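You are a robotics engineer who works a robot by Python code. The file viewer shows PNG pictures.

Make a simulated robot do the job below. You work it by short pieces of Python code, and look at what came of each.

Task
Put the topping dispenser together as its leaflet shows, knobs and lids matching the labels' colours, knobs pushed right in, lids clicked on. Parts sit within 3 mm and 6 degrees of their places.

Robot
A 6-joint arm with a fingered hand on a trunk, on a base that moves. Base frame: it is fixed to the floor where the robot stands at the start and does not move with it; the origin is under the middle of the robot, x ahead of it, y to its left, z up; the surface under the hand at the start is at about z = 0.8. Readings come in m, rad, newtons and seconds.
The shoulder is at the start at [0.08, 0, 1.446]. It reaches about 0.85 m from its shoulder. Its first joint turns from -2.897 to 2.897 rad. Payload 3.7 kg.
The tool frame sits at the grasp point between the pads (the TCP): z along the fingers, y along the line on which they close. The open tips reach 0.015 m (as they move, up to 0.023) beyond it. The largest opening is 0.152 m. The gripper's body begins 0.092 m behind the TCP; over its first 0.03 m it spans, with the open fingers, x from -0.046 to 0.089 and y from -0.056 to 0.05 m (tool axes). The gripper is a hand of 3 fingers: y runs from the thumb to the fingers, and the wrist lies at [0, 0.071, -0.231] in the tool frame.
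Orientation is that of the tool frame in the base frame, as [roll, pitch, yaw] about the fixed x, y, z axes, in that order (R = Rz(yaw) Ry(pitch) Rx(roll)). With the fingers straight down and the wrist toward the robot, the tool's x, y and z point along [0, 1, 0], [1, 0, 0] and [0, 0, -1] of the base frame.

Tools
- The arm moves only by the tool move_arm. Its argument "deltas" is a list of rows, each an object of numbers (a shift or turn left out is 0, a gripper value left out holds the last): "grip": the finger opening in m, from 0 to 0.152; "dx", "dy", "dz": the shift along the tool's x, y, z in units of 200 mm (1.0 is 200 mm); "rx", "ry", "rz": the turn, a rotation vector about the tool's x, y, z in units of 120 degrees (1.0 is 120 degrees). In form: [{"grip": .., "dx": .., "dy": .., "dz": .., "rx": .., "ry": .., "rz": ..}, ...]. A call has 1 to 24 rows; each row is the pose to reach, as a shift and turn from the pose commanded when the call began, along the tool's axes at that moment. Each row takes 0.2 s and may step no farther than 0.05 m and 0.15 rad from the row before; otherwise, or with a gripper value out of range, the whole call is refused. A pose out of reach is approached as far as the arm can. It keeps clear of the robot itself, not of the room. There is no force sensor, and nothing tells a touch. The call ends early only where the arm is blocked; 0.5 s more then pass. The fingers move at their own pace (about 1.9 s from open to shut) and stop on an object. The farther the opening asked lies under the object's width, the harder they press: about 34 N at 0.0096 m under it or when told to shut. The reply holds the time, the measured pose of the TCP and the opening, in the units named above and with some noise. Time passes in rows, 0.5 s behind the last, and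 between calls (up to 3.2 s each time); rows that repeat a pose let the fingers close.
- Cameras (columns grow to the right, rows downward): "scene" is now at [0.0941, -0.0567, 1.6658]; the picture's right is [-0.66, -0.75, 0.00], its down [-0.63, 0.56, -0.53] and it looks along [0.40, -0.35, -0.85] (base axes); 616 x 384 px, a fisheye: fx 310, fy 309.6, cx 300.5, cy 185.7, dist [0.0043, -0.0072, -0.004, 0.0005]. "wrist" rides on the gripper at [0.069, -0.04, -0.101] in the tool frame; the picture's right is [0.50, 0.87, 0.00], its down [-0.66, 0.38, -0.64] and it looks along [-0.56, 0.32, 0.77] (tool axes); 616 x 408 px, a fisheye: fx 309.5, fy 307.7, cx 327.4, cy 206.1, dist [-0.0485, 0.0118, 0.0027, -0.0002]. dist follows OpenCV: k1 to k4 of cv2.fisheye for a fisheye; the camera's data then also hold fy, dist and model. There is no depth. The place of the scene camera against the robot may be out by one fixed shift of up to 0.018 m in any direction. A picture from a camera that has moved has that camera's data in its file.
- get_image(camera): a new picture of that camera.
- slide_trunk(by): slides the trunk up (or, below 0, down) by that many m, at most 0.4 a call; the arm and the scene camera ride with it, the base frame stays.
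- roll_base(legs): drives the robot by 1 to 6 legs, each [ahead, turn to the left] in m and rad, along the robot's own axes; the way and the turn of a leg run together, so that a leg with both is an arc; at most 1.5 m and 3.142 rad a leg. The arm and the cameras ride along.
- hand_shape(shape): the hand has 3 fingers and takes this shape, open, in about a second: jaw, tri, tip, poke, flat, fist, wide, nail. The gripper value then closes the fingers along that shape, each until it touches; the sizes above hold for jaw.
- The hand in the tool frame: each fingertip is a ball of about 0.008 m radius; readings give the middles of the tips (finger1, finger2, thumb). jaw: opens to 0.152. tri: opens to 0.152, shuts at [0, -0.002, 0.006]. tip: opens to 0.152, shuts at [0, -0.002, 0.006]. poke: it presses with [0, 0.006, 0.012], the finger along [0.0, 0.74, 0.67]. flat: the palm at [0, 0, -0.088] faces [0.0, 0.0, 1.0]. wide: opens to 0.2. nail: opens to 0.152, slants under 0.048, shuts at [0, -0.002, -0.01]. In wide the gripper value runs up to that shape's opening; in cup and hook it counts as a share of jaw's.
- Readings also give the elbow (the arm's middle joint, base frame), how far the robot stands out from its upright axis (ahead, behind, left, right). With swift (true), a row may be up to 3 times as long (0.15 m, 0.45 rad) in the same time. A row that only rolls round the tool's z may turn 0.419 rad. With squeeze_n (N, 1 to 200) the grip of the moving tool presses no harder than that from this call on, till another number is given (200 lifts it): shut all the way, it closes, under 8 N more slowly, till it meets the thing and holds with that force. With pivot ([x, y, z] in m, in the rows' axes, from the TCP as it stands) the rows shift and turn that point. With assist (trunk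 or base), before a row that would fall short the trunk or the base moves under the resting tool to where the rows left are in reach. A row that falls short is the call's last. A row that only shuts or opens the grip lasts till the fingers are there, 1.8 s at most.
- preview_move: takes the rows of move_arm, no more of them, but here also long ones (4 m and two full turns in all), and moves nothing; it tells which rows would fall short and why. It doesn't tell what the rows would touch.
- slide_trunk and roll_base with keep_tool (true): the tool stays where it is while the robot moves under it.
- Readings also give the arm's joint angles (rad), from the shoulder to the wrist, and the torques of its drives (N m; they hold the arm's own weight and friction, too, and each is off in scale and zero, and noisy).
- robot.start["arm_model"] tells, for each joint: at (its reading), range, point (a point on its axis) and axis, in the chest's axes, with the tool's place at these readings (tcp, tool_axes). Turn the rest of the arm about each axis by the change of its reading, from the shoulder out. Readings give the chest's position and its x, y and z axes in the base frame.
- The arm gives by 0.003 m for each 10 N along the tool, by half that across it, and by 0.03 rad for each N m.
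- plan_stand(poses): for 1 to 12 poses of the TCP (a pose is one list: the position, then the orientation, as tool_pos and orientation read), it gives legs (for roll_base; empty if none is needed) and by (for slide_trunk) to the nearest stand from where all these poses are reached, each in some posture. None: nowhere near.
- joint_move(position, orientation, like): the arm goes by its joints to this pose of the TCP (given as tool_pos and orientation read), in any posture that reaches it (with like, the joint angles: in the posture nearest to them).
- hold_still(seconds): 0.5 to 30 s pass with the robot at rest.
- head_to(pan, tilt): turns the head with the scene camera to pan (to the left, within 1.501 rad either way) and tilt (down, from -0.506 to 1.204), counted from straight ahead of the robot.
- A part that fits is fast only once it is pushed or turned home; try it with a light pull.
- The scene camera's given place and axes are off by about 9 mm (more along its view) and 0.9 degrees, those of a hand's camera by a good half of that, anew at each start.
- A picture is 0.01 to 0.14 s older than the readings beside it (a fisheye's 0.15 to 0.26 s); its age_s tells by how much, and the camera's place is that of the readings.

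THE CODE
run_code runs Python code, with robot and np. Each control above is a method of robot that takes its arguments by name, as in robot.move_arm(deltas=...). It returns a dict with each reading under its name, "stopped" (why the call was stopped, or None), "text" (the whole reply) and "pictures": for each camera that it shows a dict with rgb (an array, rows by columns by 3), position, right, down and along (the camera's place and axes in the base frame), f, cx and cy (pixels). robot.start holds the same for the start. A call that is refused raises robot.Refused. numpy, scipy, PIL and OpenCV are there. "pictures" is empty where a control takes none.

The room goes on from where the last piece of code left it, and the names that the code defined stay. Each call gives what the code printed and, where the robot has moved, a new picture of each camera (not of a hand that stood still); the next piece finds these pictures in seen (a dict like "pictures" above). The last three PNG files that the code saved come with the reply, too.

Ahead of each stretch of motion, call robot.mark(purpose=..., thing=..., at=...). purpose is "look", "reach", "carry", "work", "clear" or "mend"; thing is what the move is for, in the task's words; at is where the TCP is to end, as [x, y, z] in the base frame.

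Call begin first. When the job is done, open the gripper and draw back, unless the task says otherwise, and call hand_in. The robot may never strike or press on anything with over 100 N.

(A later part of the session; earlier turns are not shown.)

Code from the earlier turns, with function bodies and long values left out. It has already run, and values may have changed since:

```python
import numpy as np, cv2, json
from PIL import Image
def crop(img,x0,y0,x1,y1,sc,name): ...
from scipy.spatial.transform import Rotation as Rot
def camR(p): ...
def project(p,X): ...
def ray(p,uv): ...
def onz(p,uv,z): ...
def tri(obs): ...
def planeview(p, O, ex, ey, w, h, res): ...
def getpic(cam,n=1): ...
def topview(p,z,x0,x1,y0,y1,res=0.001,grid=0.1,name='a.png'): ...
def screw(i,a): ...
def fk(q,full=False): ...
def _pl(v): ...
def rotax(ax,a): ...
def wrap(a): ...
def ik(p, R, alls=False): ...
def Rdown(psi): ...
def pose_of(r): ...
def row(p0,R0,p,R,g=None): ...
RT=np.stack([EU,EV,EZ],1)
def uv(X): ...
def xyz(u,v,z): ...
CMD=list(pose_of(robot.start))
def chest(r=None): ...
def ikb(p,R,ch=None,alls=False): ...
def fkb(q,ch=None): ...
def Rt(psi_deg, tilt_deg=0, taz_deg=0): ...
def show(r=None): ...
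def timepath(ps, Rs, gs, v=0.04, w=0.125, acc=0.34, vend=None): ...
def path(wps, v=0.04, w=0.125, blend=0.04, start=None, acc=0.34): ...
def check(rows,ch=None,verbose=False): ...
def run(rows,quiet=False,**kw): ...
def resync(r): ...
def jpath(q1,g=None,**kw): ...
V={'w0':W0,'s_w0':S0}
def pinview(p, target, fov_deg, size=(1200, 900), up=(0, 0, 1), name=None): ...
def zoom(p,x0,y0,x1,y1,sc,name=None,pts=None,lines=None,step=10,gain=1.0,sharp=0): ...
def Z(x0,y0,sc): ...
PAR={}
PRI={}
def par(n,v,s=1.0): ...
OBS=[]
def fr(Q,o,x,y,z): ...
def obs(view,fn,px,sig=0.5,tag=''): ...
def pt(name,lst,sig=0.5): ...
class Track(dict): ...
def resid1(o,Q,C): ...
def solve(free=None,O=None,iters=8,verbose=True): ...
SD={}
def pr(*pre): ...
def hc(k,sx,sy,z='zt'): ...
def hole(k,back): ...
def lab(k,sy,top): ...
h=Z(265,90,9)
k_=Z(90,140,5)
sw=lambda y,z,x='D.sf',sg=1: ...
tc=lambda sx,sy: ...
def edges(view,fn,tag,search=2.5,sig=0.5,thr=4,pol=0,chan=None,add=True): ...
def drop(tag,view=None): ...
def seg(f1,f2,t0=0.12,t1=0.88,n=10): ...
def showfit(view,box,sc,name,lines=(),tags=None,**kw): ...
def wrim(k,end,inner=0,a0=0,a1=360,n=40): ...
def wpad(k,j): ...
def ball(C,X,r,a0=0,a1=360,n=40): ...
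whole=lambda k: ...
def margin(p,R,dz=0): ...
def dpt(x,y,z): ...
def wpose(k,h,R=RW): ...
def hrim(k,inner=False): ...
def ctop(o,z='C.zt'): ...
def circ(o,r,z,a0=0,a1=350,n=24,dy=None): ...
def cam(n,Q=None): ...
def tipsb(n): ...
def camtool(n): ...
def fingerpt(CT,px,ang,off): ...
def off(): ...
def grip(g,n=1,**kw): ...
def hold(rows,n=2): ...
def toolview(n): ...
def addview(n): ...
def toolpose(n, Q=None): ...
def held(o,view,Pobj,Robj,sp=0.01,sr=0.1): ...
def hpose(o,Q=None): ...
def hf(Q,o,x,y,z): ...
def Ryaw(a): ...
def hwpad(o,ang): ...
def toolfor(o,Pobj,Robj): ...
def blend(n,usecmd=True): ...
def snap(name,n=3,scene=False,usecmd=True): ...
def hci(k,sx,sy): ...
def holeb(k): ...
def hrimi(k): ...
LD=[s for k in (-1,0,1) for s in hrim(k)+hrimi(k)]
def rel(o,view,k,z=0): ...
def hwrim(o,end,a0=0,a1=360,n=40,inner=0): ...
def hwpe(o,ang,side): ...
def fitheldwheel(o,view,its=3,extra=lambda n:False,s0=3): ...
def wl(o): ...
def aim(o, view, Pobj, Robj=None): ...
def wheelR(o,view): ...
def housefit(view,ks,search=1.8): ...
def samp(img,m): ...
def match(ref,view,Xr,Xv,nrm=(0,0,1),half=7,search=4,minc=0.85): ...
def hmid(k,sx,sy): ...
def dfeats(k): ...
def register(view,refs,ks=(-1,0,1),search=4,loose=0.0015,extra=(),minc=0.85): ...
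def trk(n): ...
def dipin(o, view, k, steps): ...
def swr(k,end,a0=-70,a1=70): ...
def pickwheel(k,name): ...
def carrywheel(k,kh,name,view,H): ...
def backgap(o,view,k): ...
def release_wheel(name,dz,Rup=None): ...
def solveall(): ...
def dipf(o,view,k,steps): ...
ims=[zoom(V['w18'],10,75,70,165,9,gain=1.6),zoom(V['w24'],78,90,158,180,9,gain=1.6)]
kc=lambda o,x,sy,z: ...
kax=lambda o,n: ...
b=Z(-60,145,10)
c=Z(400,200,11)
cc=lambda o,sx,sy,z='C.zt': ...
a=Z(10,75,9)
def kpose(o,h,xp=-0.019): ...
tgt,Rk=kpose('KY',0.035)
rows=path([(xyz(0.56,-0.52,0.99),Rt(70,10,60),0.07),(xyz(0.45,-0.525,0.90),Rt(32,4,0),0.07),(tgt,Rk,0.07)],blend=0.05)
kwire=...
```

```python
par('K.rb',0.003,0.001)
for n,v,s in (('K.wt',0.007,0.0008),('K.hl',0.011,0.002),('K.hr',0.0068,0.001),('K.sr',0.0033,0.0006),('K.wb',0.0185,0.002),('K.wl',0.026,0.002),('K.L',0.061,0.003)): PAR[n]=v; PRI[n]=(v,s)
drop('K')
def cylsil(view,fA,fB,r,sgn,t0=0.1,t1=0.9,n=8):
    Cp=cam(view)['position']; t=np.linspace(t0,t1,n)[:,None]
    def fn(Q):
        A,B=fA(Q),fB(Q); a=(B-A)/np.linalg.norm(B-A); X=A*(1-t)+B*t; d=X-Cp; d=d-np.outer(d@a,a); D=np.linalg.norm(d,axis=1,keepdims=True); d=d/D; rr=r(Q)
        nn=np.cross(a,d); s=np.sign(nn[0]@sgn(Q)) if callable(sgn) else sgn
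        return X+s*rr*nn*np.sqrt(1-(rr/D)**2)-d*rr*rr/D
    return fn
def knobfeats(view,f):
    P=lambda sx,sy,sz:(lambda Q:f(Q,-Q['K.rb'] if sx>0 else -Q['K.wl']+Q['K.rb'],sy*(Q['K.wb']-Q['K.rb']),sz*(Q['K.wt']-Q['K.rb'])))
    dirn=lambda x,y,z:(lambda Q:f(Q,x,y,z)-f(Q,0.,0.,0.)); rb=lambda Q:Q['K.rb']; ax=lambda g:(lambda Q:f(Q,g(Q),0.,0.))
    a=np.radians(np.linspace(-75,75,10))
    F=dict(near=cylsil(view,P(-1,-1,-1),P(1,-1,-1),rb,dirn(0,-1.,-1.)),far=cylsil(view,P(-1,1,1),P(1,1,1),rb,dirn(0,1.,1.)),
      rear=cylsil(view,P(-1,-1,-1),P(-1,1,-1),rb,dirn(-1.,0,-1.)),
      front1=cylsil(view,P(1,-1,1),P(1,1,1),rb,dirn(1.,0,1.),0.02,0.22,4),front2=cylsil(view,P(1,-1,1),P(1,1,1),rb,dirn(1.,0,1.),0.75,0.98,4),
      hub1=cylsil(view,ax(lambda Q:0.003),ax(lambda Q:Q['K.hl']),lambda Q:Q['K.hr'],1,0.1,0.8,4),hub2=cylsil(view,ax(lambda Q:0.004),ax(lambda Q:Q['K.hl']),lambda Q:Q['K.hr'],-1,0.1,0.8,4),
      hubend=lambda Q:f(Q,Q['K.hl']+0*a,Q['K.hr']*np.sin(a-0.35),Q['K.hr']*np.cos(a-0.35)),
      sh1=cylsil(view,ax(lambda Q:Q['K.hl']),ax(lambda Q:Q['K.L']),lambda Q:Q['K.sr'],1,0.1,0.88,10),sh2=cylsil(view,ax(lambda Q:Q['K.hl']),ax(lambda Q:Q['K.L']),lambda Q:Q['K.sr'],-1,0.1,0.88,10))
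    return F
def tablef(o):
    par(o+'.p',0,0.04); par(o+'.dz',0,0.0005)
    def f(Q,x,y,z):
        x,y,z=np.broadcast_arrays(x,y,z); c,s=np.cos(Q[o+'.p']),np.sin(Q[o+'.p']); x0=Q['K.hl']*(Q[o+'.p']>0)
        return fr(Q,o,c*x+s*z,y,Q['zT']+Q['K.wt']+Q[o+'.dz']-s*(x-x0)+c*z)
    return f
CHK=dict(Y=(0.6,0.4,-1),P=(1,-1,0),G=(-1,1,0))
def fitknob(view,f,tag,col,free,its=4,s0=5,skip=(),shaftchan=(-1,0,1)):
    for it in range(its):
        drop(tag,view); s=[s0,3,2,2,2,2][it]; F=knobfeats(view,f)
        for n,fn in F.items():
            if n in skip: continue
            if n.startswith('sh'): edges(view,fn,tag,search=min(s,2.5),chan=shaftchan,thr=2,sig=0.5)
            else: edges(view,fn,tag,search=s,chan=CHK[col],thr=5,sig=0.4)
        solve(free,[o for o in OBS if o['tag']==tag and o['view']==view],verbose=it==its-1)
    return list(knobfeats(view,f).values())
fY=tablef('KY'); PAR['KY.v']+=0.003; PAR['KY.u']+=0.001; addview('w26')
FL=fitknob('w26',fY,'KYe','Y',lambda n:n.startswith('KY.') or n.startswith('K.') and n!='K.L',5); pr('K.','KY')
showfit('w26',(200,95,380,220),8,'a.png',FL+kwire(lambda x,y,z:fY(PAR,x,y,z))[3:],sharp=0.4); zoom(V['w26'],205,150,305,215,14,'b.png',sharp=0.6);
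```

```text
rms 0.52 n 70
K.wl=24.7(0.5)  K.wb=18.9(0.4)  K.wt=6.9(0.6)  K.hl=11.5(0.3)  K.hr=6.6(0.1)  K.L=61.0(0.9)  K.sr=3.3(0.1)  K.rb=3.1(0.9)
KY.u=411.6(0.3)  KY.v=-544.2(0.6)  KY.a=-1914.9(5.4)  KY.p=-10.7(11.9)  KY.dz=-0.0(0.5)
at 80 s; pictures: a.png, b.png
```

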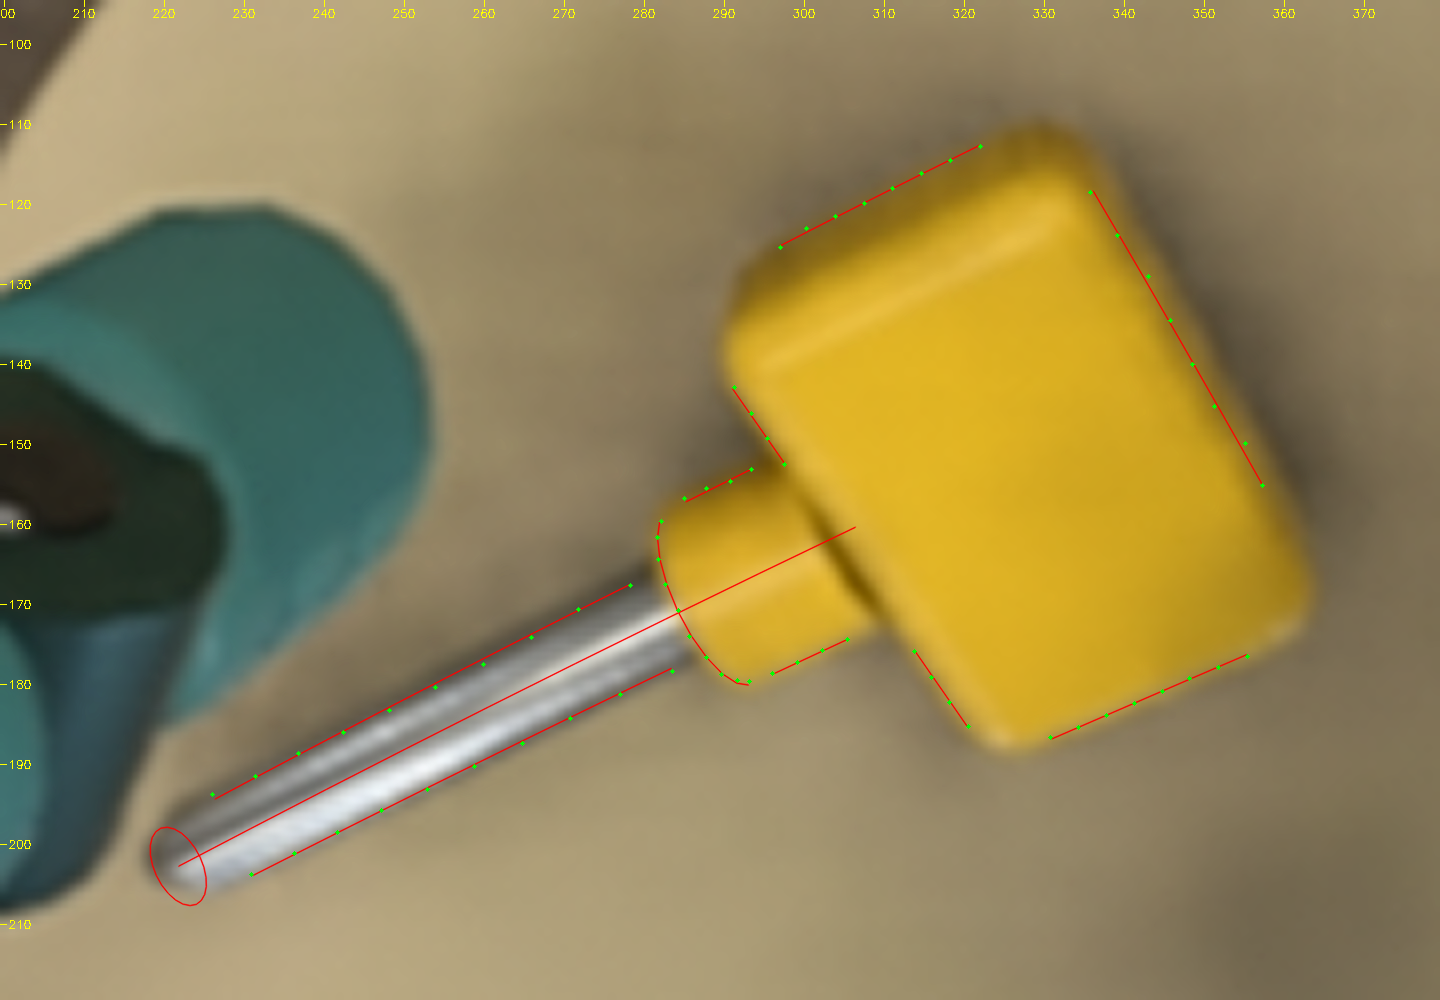

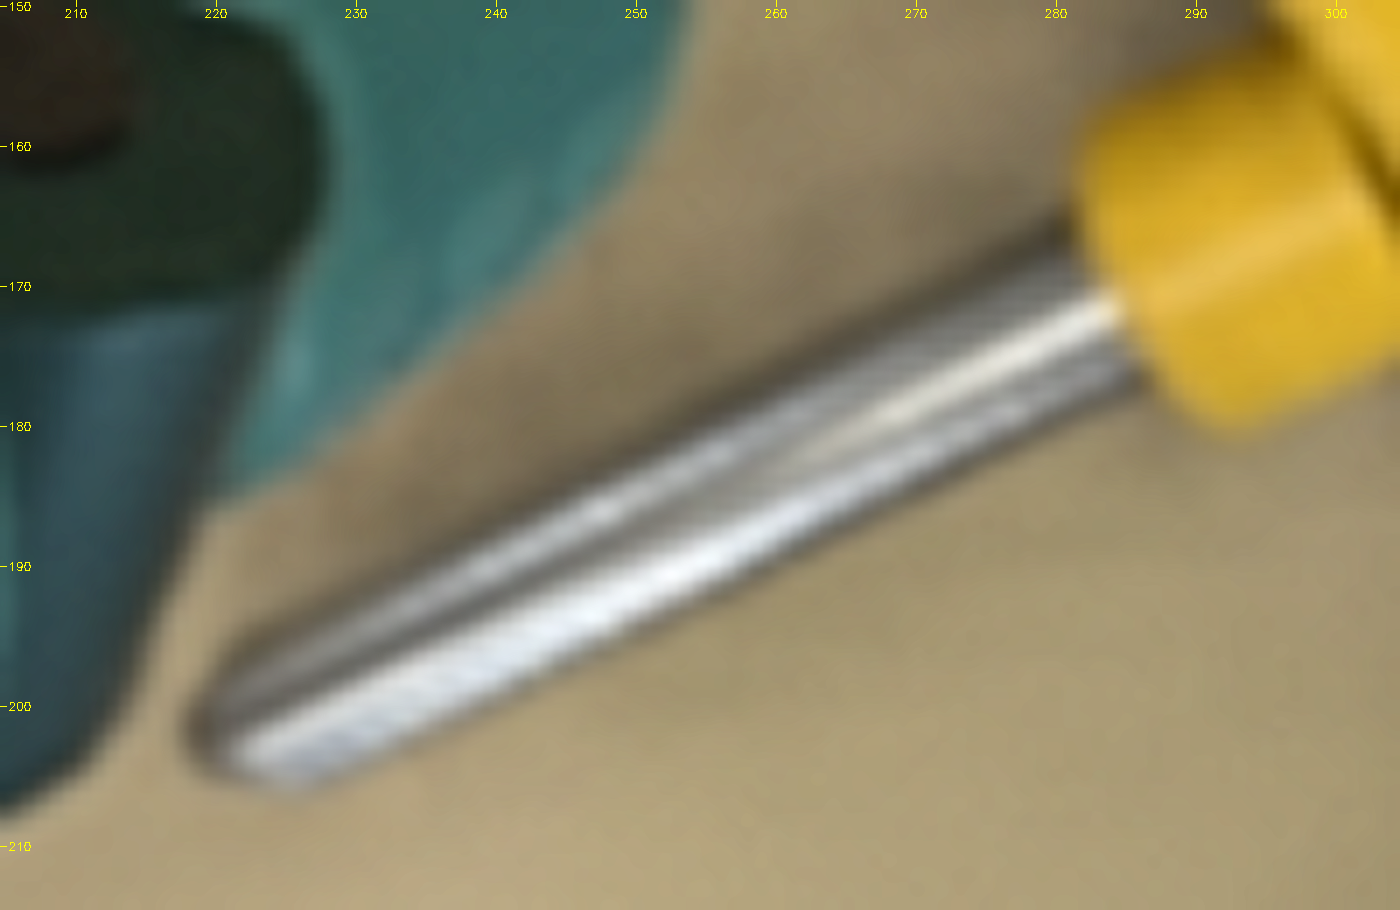

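```python
PAR['KY.p']=0; PRI['KY.p']=(0,1e-4)
FL=fitknob('w26',fY,'KYe','Y',lambda n:n.startswith('KY.') or n.startswith('K.') and n!='K.L',2,s0=2); pr('K.','KY'); trk('w26')
P,R=toolpose('w26'); o=P-CMD[0]; o[2]=0
tgt,Rk=kpose('KY',0.001,-0.0185); tgt=tgt-o
rows=hold(path([(tgt+[0,0,0.012],Rk,0.064),(tgt,Rk,0.064,0.008)],v=0.02,blend=0.004),1)
if check(rows):
    robot.mark(purpose='reach',thing='yellow knob',at=tgt.tolist()); run(rows); snap('w27',2)
    grip(0.0,n=2,squeeze_n=20); snap('w28',3)
    showfit('w27',(170,100,440,290),4,'a.png',FL); showfit('w28',(170,100,440,290),5,'b.png',FL)
```

```text
rms 0.57 n 70
K.wl=24.7(0.5)  K.wb=19.0(0.4)  K.wt=6.8(0.6)  K.hl=11.5(0.3)  K.hr=6.7(0.1)  K.L=61.0(0.9)  K.sr=3.3(0.1)  K.rb=3.2(0.9)
KY.u=411.7(0.3)  KY.v=-544.3(0.6)  KY.a=-1910.3(2.7)  KY.p=-0.0(0.1)  KY.dz=-0.0(0.5)
w26 true-cmd [-1.12 -0.01  0.35] [-2.6  1.5 -0.1]
rows 7 min margin 0.36 max joint step 0.11 lowest elbow 1.17 end q [ 0.75  0.47  0.68 -0.62 -1.51 -0.96]
t 81.2 uvz [ 0.4177 -0.5261  0.8177] psi 10.4 zdir [ 0.005 -0.005 -1.   ] w 0.064 stopped None
   meas-cmd mm [-1.3  0.7  0.3] deg [-0.3  -0.26 -0.14] q [0.752, 0.454, 0.0, 0.714, -0.616, -1.522, -0.972] tq [-0.25, 11.69, -0.7, 3.28, -0.53, -0.32, -0.07] chest z 1.4758
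   tips [[0.0351, 0.0209, 0.0056], [-0.035, 0.0195, 0.0063], [0.0002, -0.0404, 0.0063]]
t 82.7 uvz [ 0.4177 -0.5262  0.8178] psi 10.4 zdir [ 0.005 -0.005 -1.   ] w 0.0385 stopped None
   meas-cmd mm [-1.3  0.6  0.4] deg [-0.3  -0.26 -0.14] q [0.752, 0.452, 0.0, 0.716, -0.616, -1.522, -0.974] tq [0.48, 11.31, -0.67, 3.31, -0.42, -0.39, -0.17] chest z 1.4758
   tips [[0.0182, 0.0112, 0.0064], [-0.0267, 0.0154, 0.0071], [-0.0005, -0.0295, 0.0059]]
at 83 s; pictures: scene, wrist, a.png, b.png
```

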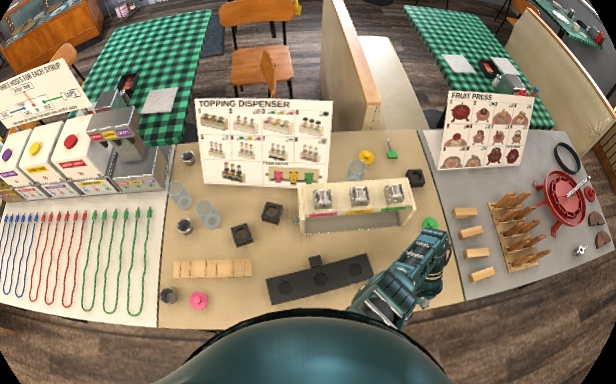

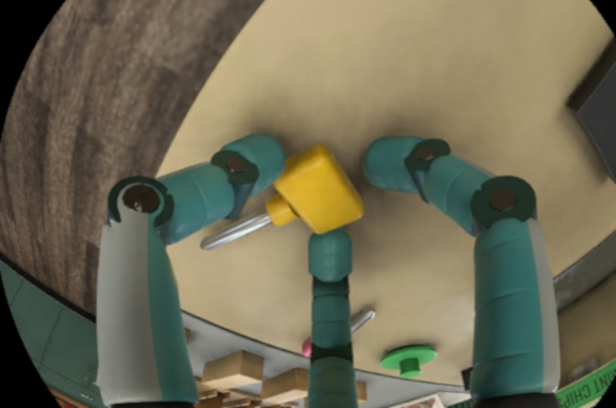

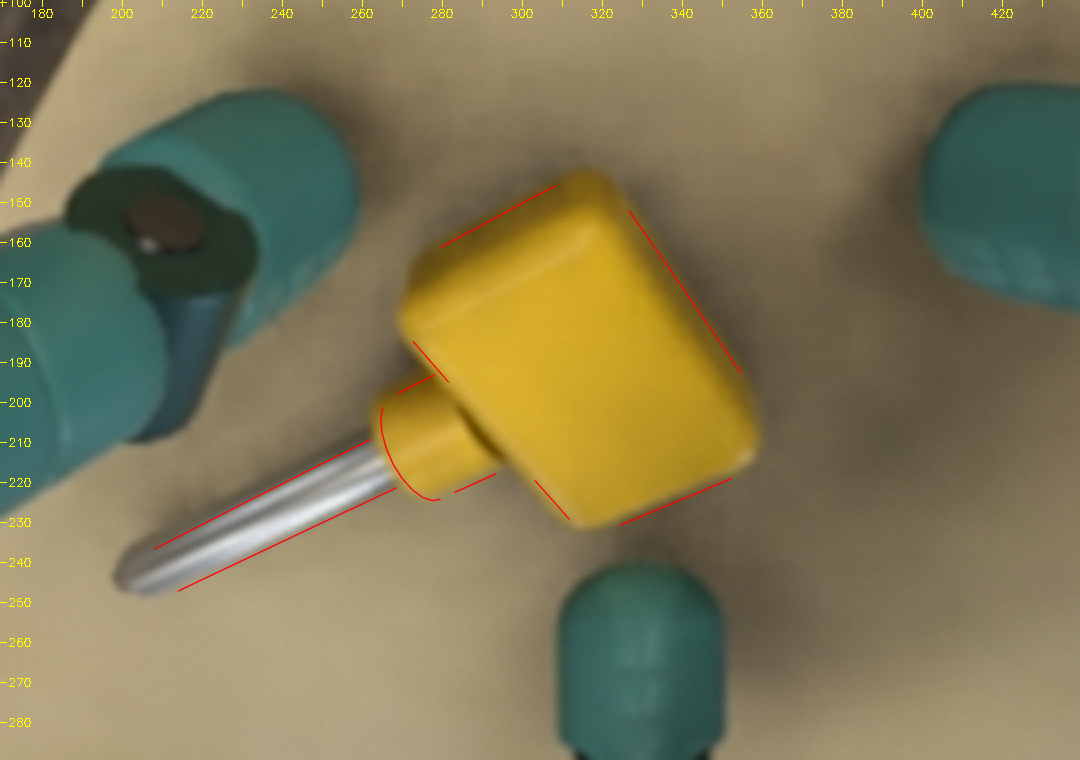

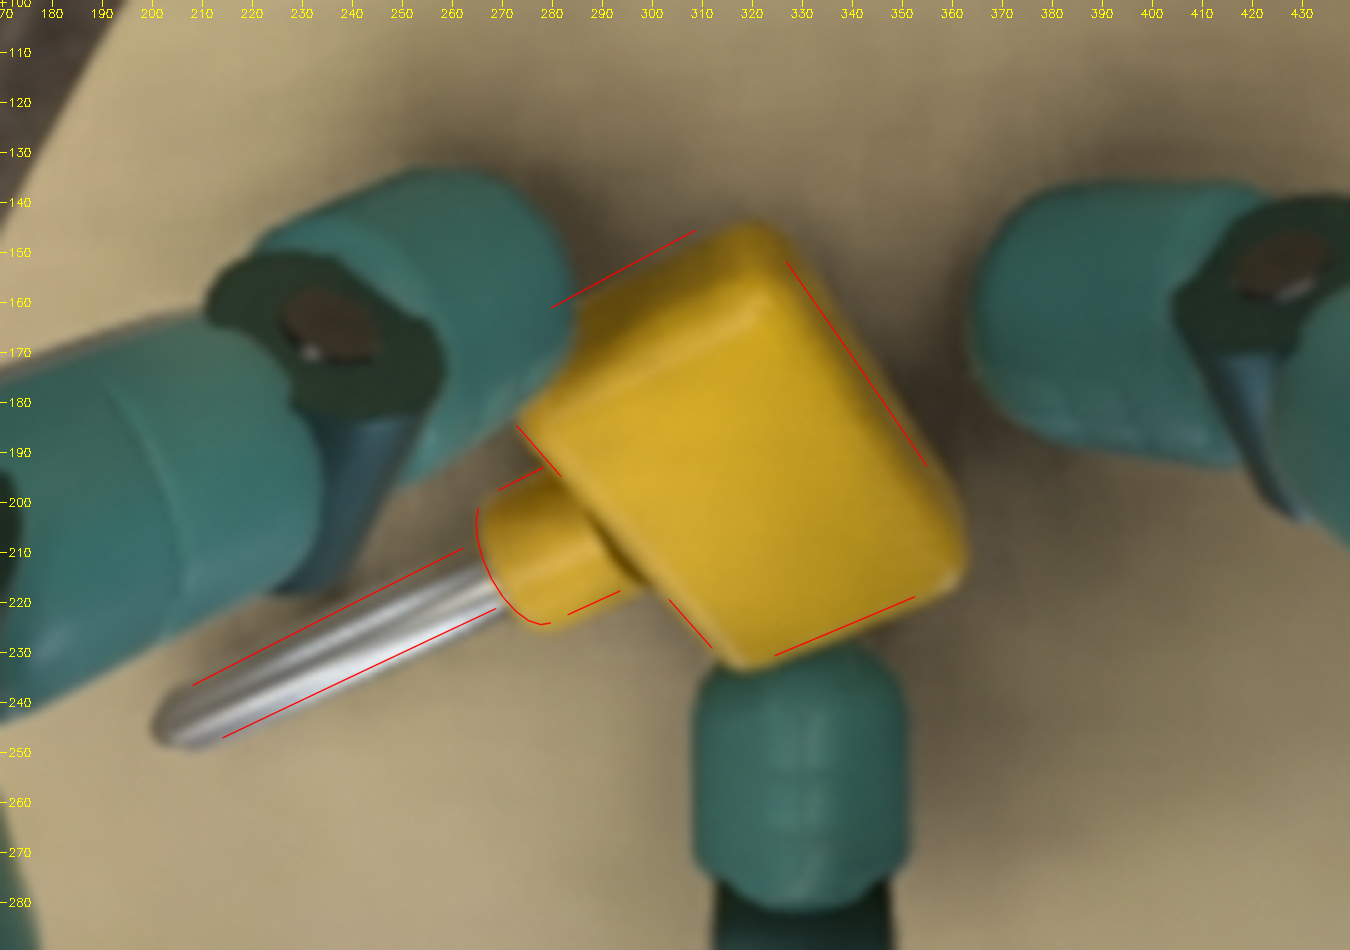

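```python
grip(0.0,n=3); snap('w29',3)
showfit('w29',(170,100,440,290),5,'b.png',FL);
```

```text
t 83.8 uvz [ 0.4176 -0.5262  0.8178] psi 10.4 zdir [ 0.005 -0.005 -1.   ] w 0.0351 stopped None
   meas-cmd mm [-1.4  0.6  0.4] deg [-0.3  -0.26 -0.14] q [0.752, 0.454, 0.0, 0.714, -0.616, -1.522, -0.974] tq [0.25, 11.55, -0.62, 3.31, -0.47, -0.37, -0.1] chest z 1.4758
   tips [[0.0075, 0.0043, 0.0039], [-0.0255, 0.0144, 0.0053], [-0.0003, -0.0293, 0.0054]]
at 84 s; pictures: scene, wrist, b.png
```

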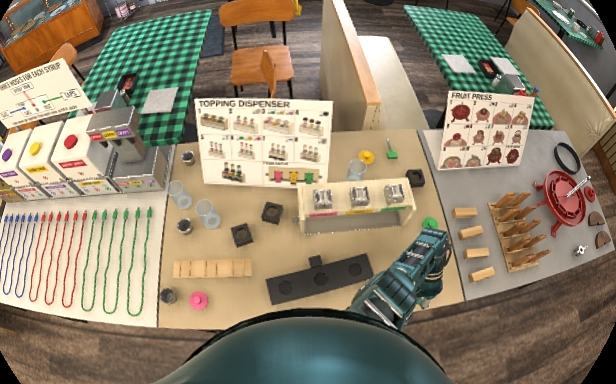

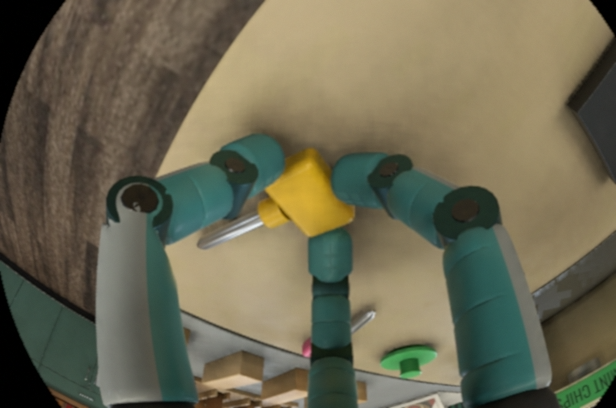

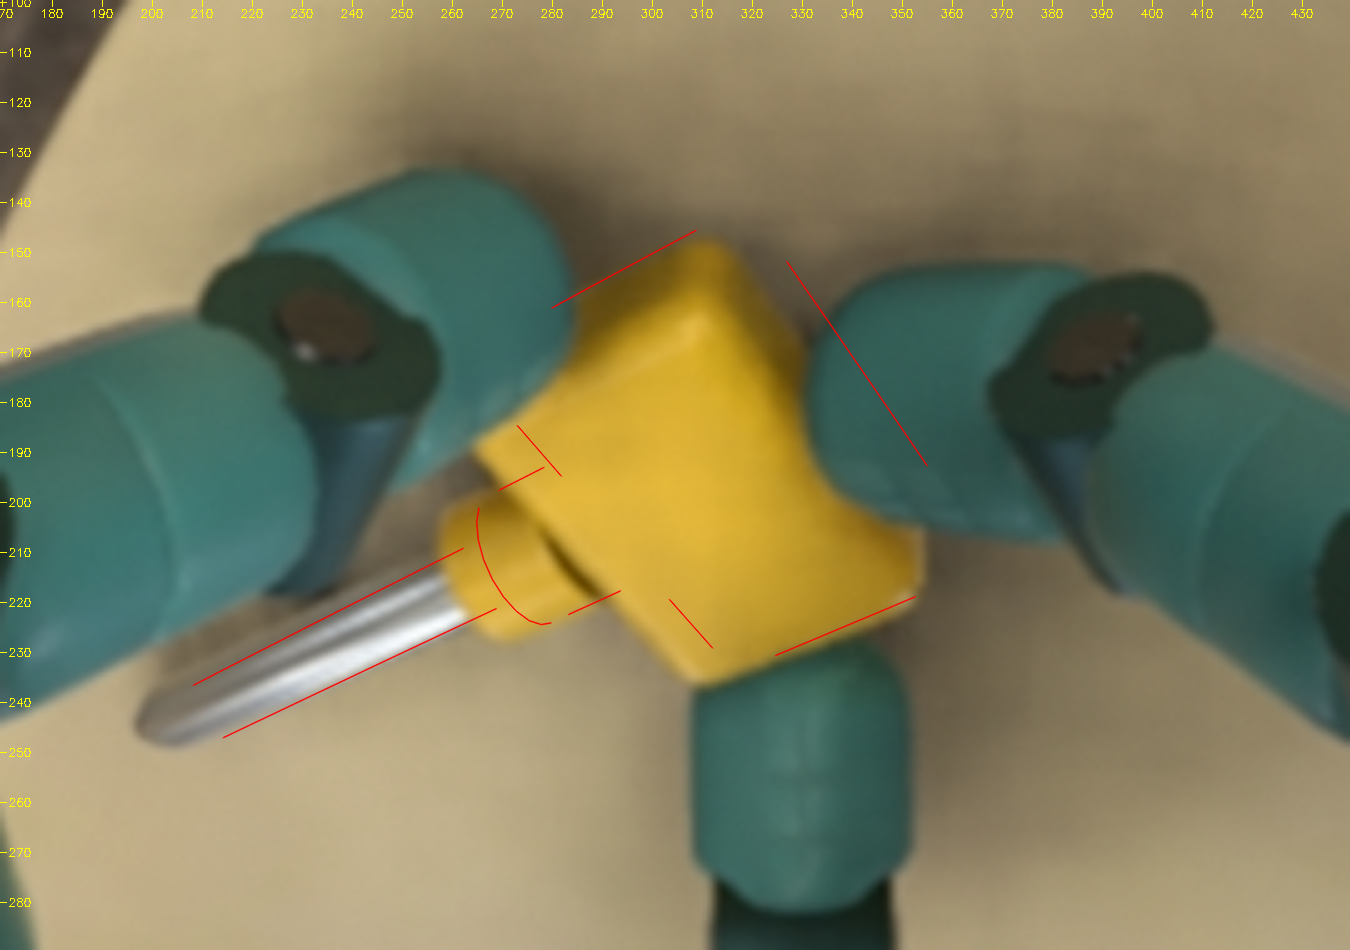

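```python
def heldf(o): return lambda Q,x,y,z:hf(Q,o,x,y,z)
def showheld(view,o,FL,name,box=(180,120,400,280),sc=6): showfit('t_'+view,box,sc,name,FL+kwire(lambda x,y,z:hf(PAR,o,x,y,z))[3:],tags=[o],sharp=0.4)
def knobrep(o,view):
    P,R=toolpose(view); t,Rh=hpose(o); print(o,'tool t',np.round(t*1000,1),'rot deg',np.round(np.degrees([PAR[f'{o}.r{i}'] for i in range(3)]),1),'sd',np.round([SD[f'{o}.{k}{i}']*1000 for k in 'tr' for i in range(3)],1),'axis uvz',np.round(RT.T@R@Rh[:,0],3),'origin',uv(P+R@t),'tip',uv(P+R@(t+Rh[:,0]*PAR['K.L'])))
held('HY','w27',fY(PAR,0.004,0,0),Ryaw(PAR['KY.a']))
SK=('front1',)
FL=fitknob(toolview('w29'),heldf('HY'),'HY','Y',lambda n:n.startswith('HY.'),4,s0=4,skip=('front1','rear','hub1')); knobrep('HY','w29'); showheld('w29','HY',FL,'a.png')
robot.mark(purpose='carry',thing='yellow knob',at=dpt(-0.11,0,0.95).tolist())
rows=hold(path([(CMD[0]+[0,0,0.035],None)],v=0.018),2); check(rows); run(rows); snap('w30',4)
FL=fitknob(toolview('w30'),heldf('HY'),'HY','Y',lambda n:n.startswith('HY.'),4,s0=4,skip=('front1','rear','hub1')); knobrep('HY','w30'); showheld('w30','HY',FL,'b.png')
```

```text
rms 1.12 n 49
  off t_w29 HY [-1.3 -1.  -1.1]
HY tool t [-21.3 -11.4   9.5] rot deg [1.5 3.2 1.5] sd [ 0.4  0.1  0.5 17.2 28.3 17.9] axis uvz [-0.307 -0.95  -0.056] origin [ 0.4106 -0.549   0.8085] tip [ 0.3918 -0.6069  0.8051]
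rows 7 min margin 0.33 max joint step 0.10 lowest elbow 1.17 end q [ 0.75  0.39  0.97 -0.62 -1.68 -1.08]
t 85.4 uvz [ 0.4195 -0.5257  0.8512] psi 10.4 zdir [ 0.004 -0.003 -1.   ] w 0.0348 stopped None
   meas-cmd mm [ 0.6  1.1 -1.2] deg [-0.19 -0.24 -0.14] q [0.749, 0.386, 0.0, 0.967, -0.618, -1.676, -1.079] tq [0.16, 11.36, 0.01, 3.45, -0.56, -0.27, -0.05] chest z 1.4758
   tips [[0.0075, 0.0043, 0.0039], [-0.0237, 0.0136, 0.0048], [0.0002, -0.0273, 0.0048]]
rms 1.03 n 47
HY tool t [-20.8 -11.6   8.6] rot deg [ 0.7  3.2 -1.1] sd [ 0.5  0.1  0.5 15.4 27.3 18.2] axis uvz [-0.35  -0.935 -0.056] origin [ 0.4113 -0.5485  0.8429] tip [ 0.3899 -0.6056  0.8395]
at 85 s; pictures: scene, wrist, a.png, b.png
```

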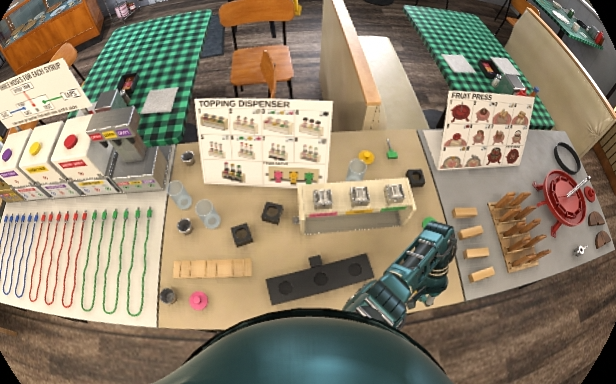

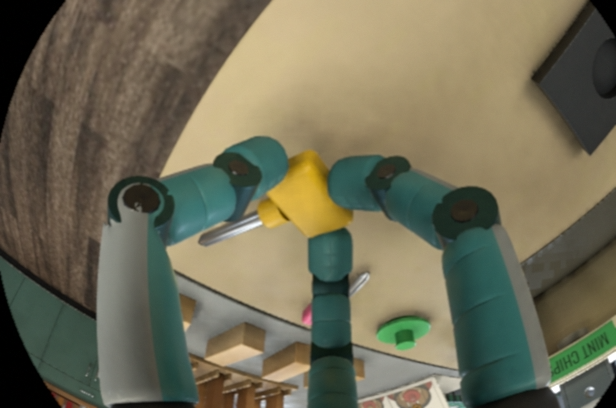

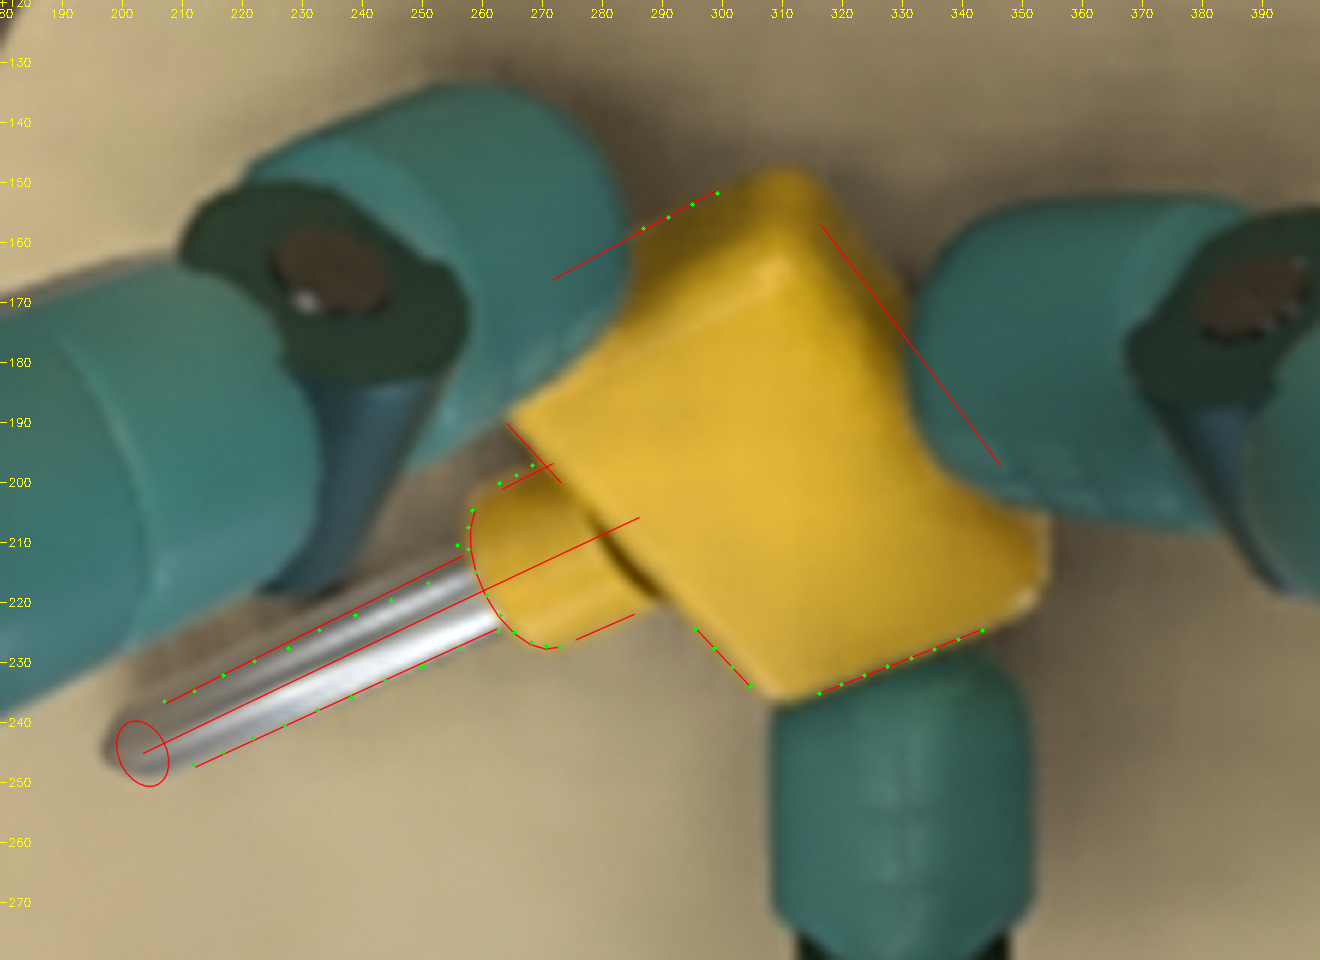

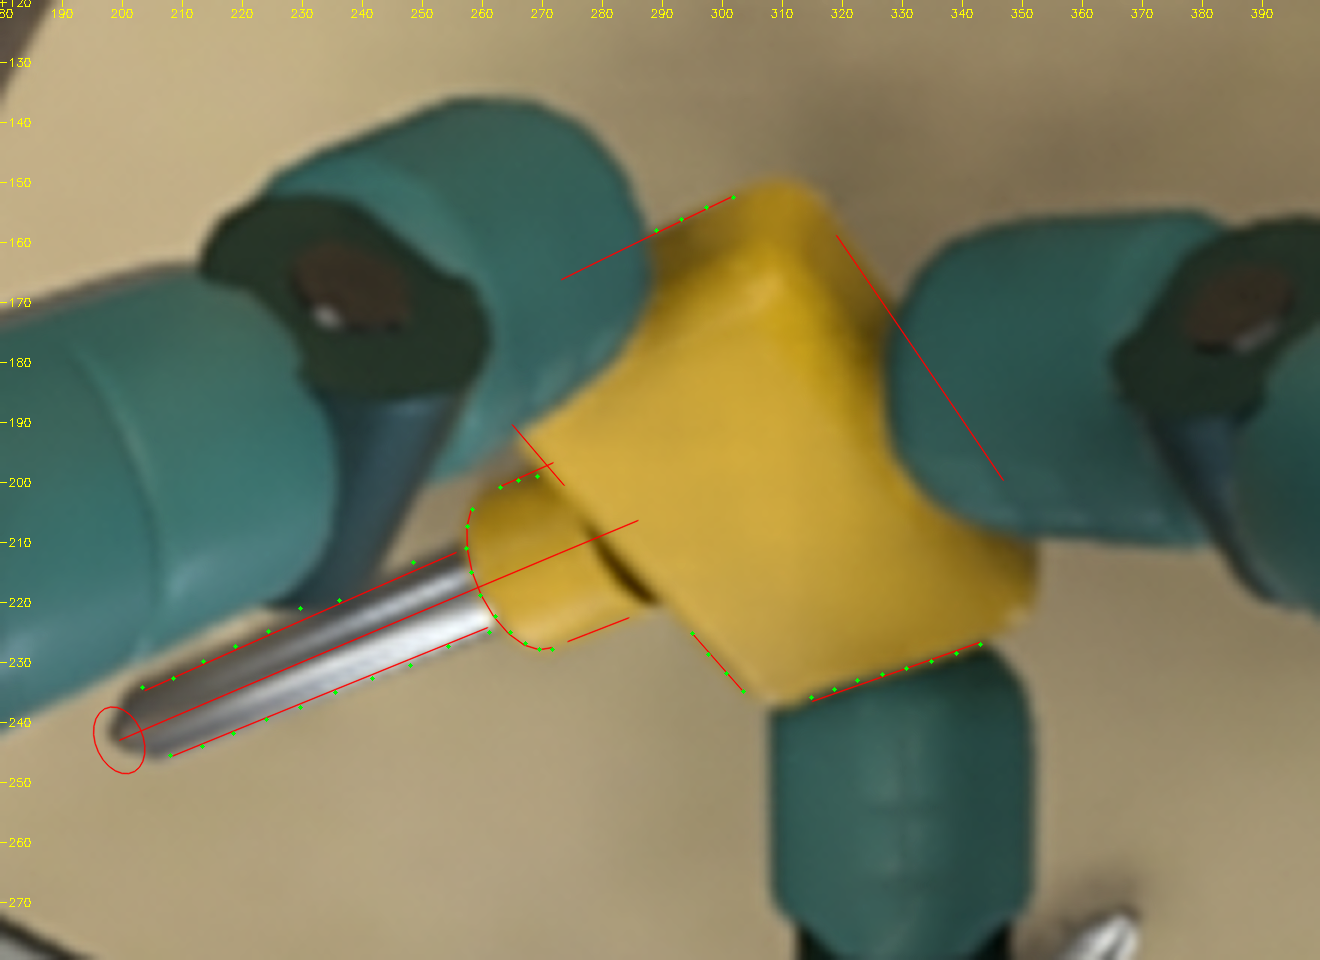

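```python
par('K.tr',0.0022,0.001)
def ballsil(view,fX,r,dirf,span=40,n=5):
    Cp=cam(view)['position']; a=np.radians(np.linspace(-span,span,n))[:,None]
    def fn(Q):
        X=fX(Q); d=X-Cp; D=np.linalg.norm(d); d=d/D; e1=dirf(Q,d); e1=e1-d*(e1@d); e1/=np.linalg.norm(e1); e2=np.cross(d,e1); rr=r(Q)
        return X-d*rr*rr/D+rr*np.sqrt(1-rr*rr/D/D)*(e1*np.cos(a)+e2*np.sin(a))
    return fn
_kf=knobfeats
def knobfeats(view,f):
    F=_kf(view,f); rb=lambda Q:Q['K.rb']
    P=lambda sx,sy,sz:(lambda Q:f(Q,-Q['K.rb'] if sx>0 else -Q['K.wl']+Q['K.rb'],sy*(Q['K.wb']-Q['K.rb']),sz*(Q['K.wt']-Q['K.rb'])))
    dirn=lambda x,y,z:(lambda Q,d=None:f(Q,x,y,z)-f(Q,0.,0.,0.))
    F['tip']=ballsil(view,lambda Q:f(Q,Q['K.L']-Q['K.tr'],0.,0.),lambda Q:Q['K.tr'],dirn(1.,0,0),25,4)
    F['c1']=ballsil(view,P(-1,-1,-1),rb,dirn(-1.,-1.,-1.),35,5); F['c2']=ballsil(view,P(1,1,1),rb,dirn(1.,1.,1.),35,5)
    F['c3']=cylsil(view,P(-1,1,-1),P(-1,1,1),rb,dirn(-1.,1.,0),0.2,0.8,4)
    F['rear1']=cylsil(view,P(-1,-1,-1),P(-1,1,-1),rb,dirn(-1.,0,-1.),0.0,0.17,4)
    F['near1']=cylsil(view,P(-1,-1,-1),P(1,-1,-1),rb,dirn(0,-1.,-1.),0.0,0.4,5)
    return F
def fitknob(view,f,tag,col,free,its=4,s0=5,skip=(),shaftchan=(-1,0,1),dosolve=True):
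    for it in range(its):
        drop(tag,view); s=[s0,3,2,2,2,2][it] if s0>2 else 2; F=knobfeats(view,f)
        for n,fn in F.items():
            if n in skip: continue
            if n.startswith('sh'): edges(view,fn,tag,search=min(s,2.),chan=shaftchan,thr=2,sig=0.7)
            elif n=='tip': edges(view,fn,tag,search=max(s,3),thr=4,sig=0.4)
            else: edges(view,fn,tag,search=s,chan=CHK[col],thr=5,sig=0.4)
        if dosolve: solve(free,[o for o in OBS if o['tag']==tag and o['view']==view],verbose=it==its-1)
    return [v for k,v in knobfeats(view,f).items() if k not in skip]
addview('w27')
for it in range(3):
    for vw in ('w26','w27'): FL=fitknob(vw,fY,'KYe','Y',None,1,s0=3 if it==0 else 2,dosolve=False,skip=('rear1','near1'))
    solve(lambda n:n.startswith('KY.') or n.startswith('K.') or n.startswith('w27.'),[o for o in OBS if o['tag']=='KYe'],verbose=it==2)
pr('K.','KY','w27'); showfit('w27',(180,120,400,280),6,'a.png',FL,sharp=0.4)
HSK=('front1','rear','hub1','near')
for vw in ('w29','w30'):
    FL=fitknob(toolview(vw),heldf('HY'),'HY','Y',lambda n:n.startswith('HY.'),4,s0=3,skip=HSK); knobrep('HY',vw)
showheld('w30','HY',FL,'b.png')
```

```text
rms 1.12 n 175
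  off w26 KYe [-2.  -1.5 -0.5 -1.7 -2.  -1. ]
  off w26 KYe [-3.2 -3.   0.4  0.5]
K.wl=25.6(0.2)  K.wb=18.8(0.1)  K.wt=7.4(0.2)  K.hl=11.3(0.1)  K.hr=6.7(0.1)  K.L=63.4(0.4)  K.sr=3.2(0.1)  K.rb=4.1(0.2)  K.tr=2.1(0.9)
KY.u=411.3(0.2)  KY.v=-544.1(0.3)  KY.a=-1910.9(2.0)  KY.p=-0.0(0.1)  KY.dz=-0.0(0.5)
w27.t0=0.8(0.1)  w27.r0=-0.0(1.4)  w27.t1=0.4(0.2)  w27.r1=-0.2(1.5)  w27.t2=0.7(0.3)  w27.r2=0.2(1.4)
rms 0.97 n 71
HY tool t [-19.4 -11.9   7.4] rot deg [-0.1  2.6  0.7] sd [0.2 0.1 0.3 9.  3.7 2.4] axis uvz [-0.322 -0.946 -0.046] origin [ 0.4098 -0.5472  0.8106] tip [ 0.3894 -0.6072  0.8076]
rms 0.93 n 68
HY tool t [-20.6 -11.8   8.4] rot deg [1.  4.9 0.1] sd [0.3 0.1 0.4 9.7 4.  2.6] axis uvz [-0.33  -0.94  -0.086] origin [ 0.4111 -0.5484  0.8431] tip [ 0.3902 -0.608   0.8376]
at 85 s; pictures: a.png, b.png
```

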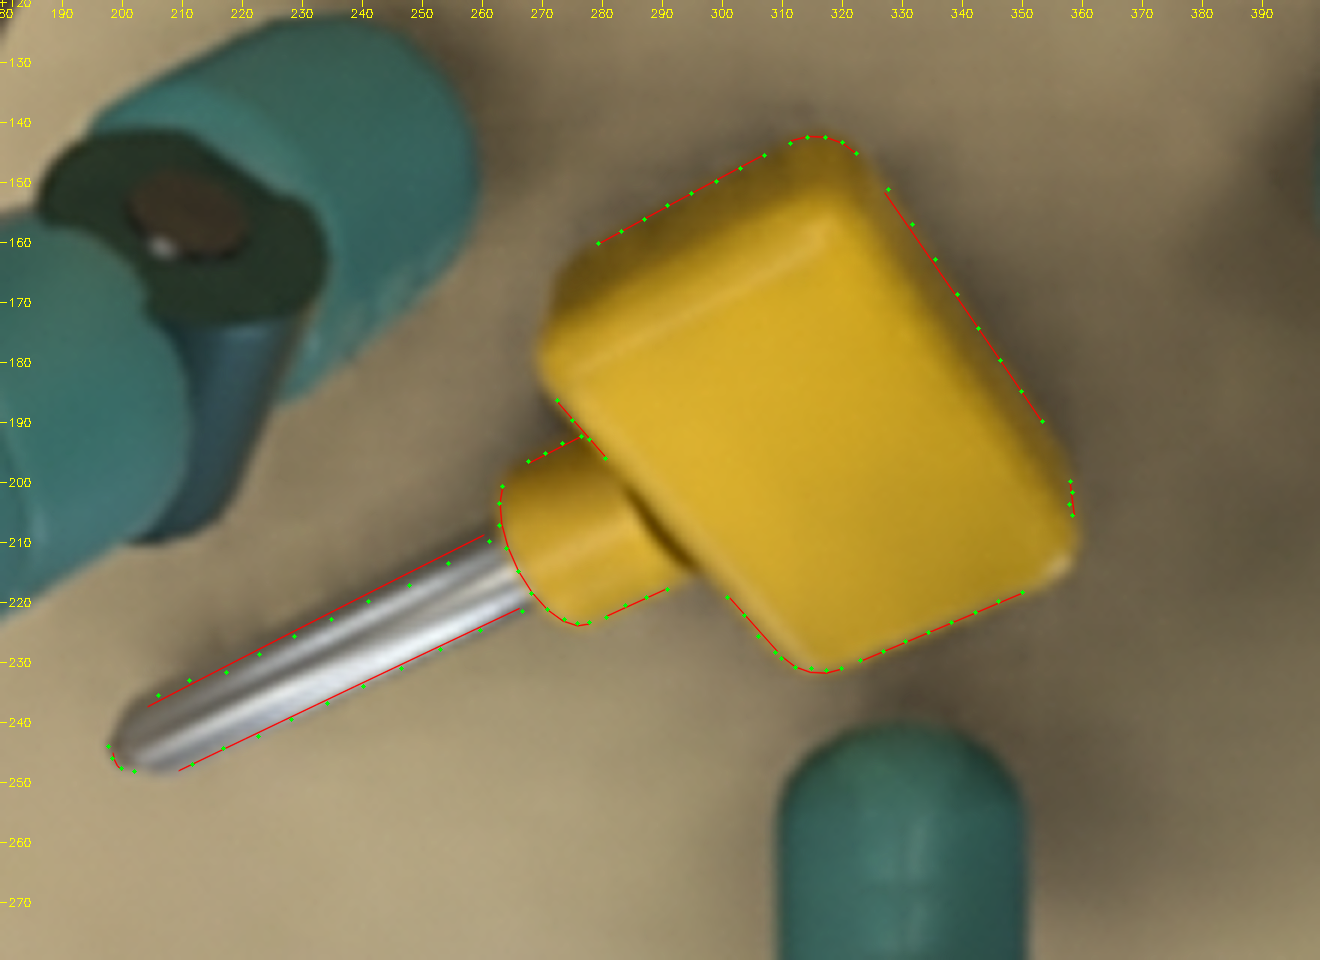

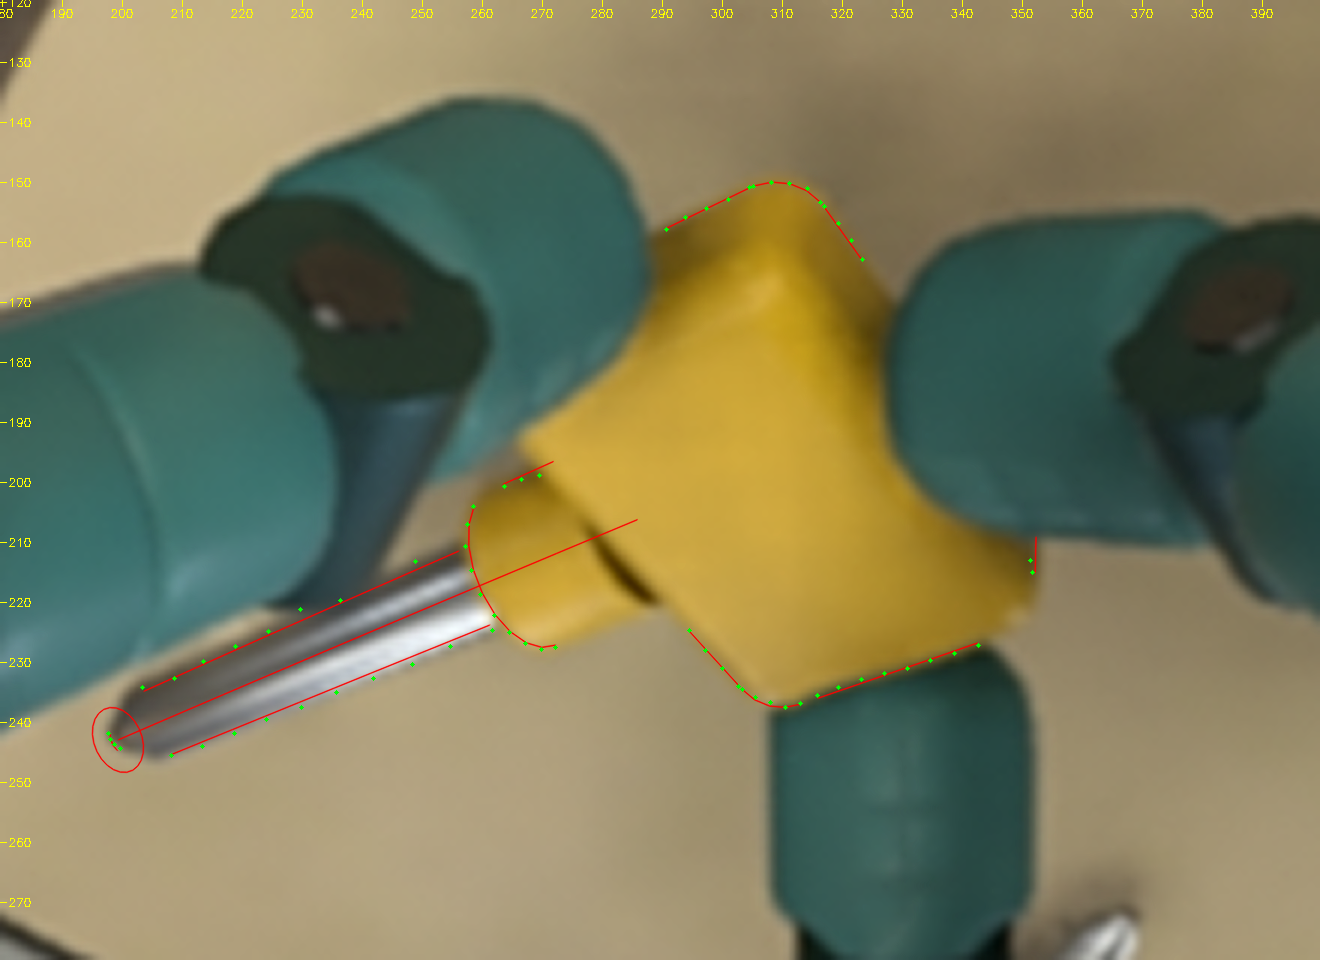

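```python
def knobgoal(k,gap):
    # knob origin when its tip is gap in front of the housing's face
    return dpt(-PAR['D.ha']-gap-PAR['K.L'],k*PAR['D.pitch'],PAR['D.zh'])
def knobrel(o,view,k):
    P,R=toolpose(view); t,Rh=hpose(o); Rd=Ryaw(PAR['D.a']); tip=P+R@(t+Rh[:,0]*PAR['K.L'])
    print('tip from hole mm',np.round((tip-dpt(-PAR['D.ha'],k*PAR['D.pitch'],PAR['D.zh']))@Rd*1000,1),'roll,pitch,yaw deg',np.round(np.degrees(Rot.from_matrix(Rd.T@R@Rh).as_rotvec()),1))
def holering(k,r=0.0043):
    a=np.linspace(0,2*np.pi,25); return lambda Q:fr(Q,'D',-Q['D.ha'],k*Q['D.pitch']+r*np.cos(a),Q['D.zh']+r*np.sin(a))
Rd=Ryaw(PAR['D.a']); tgt,Rk=toolfor('HY',knobgoal(0,0.010),Rd)
rows=hold(path([(xyz(0.475,-0.48,0.90),Rt(60,3,0)),(tgt+xyz(-0.025,-0.005,0.0),Rk),(tgt,Rk,None,0.015)],blend=[0.05,0.01]),2)
if check(rows):
    robot.mark(purpose='carry',thing='yellow knob',at=tgt.tolist()); run(rows); snap('w31',4,scene=True)
    FL=fitknob(toolview('w31'),heldf('HY'),'HY','Y',lambda n:n.startswith('HY.'),4,s0=4,skip=HSK); knobrep('HY','w31'); showheld('w31','HY',FL,'b.png',box=(160,120,400,300),sc=5); knobrel('HY','w31',0)
    showfit('w31',(60,150,400,380),4,'a.png',LD+[holering(k) for k in(-1,0,1)],sharp=0.4)
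```

```text
rows 22 min margin 0.33 max joint step 0.10 lowest elbow 1.13 end q [ 0.29 -0.    1.86 -0.37 -1.19 -2.52]
t 89.9 uvz [ 0.5621 -0.3832  0.9497] psi 119.3 zdir [ 0.09  -0.009 -0.996] w 0.0348 stopped None
   meas-cmd mm [1.1 0.9 0.6] deg [ 0.26 -0.14  0.03] q [0.295, -0.003, 0.0, 1.864, -0.358, -1.192, -2.52] tq [0.27, 6.09, -0.29, 4.91, -0.21, 0.6, -0.03] chest z 1.4758
   tips [[0.0075, 0.0043, 0.0039], [-0.0237, 0.0136, 0.0048], [0.0002, -0.0273, 0.0048]]
rms 1.12 n 68
HY tool t [-20.  -12.2   6.9] rot deg [-1.3  4.7  0.4] sd [0.2 0.1 0.3 8.2 3.5 2.5] axis uvz [ 1.    -0.004  0.006] origin [ 0.5858 -0.3837  0.9447] tip [ 0.6492 -0.384   0.945 ]
tip from hole mm [-9.6  0.8  2.3] roll,pitch,yaw deg [-2.1 -0.3  0.2]
at 90 s; pictures: scene, wrist, b.png, a.png
```

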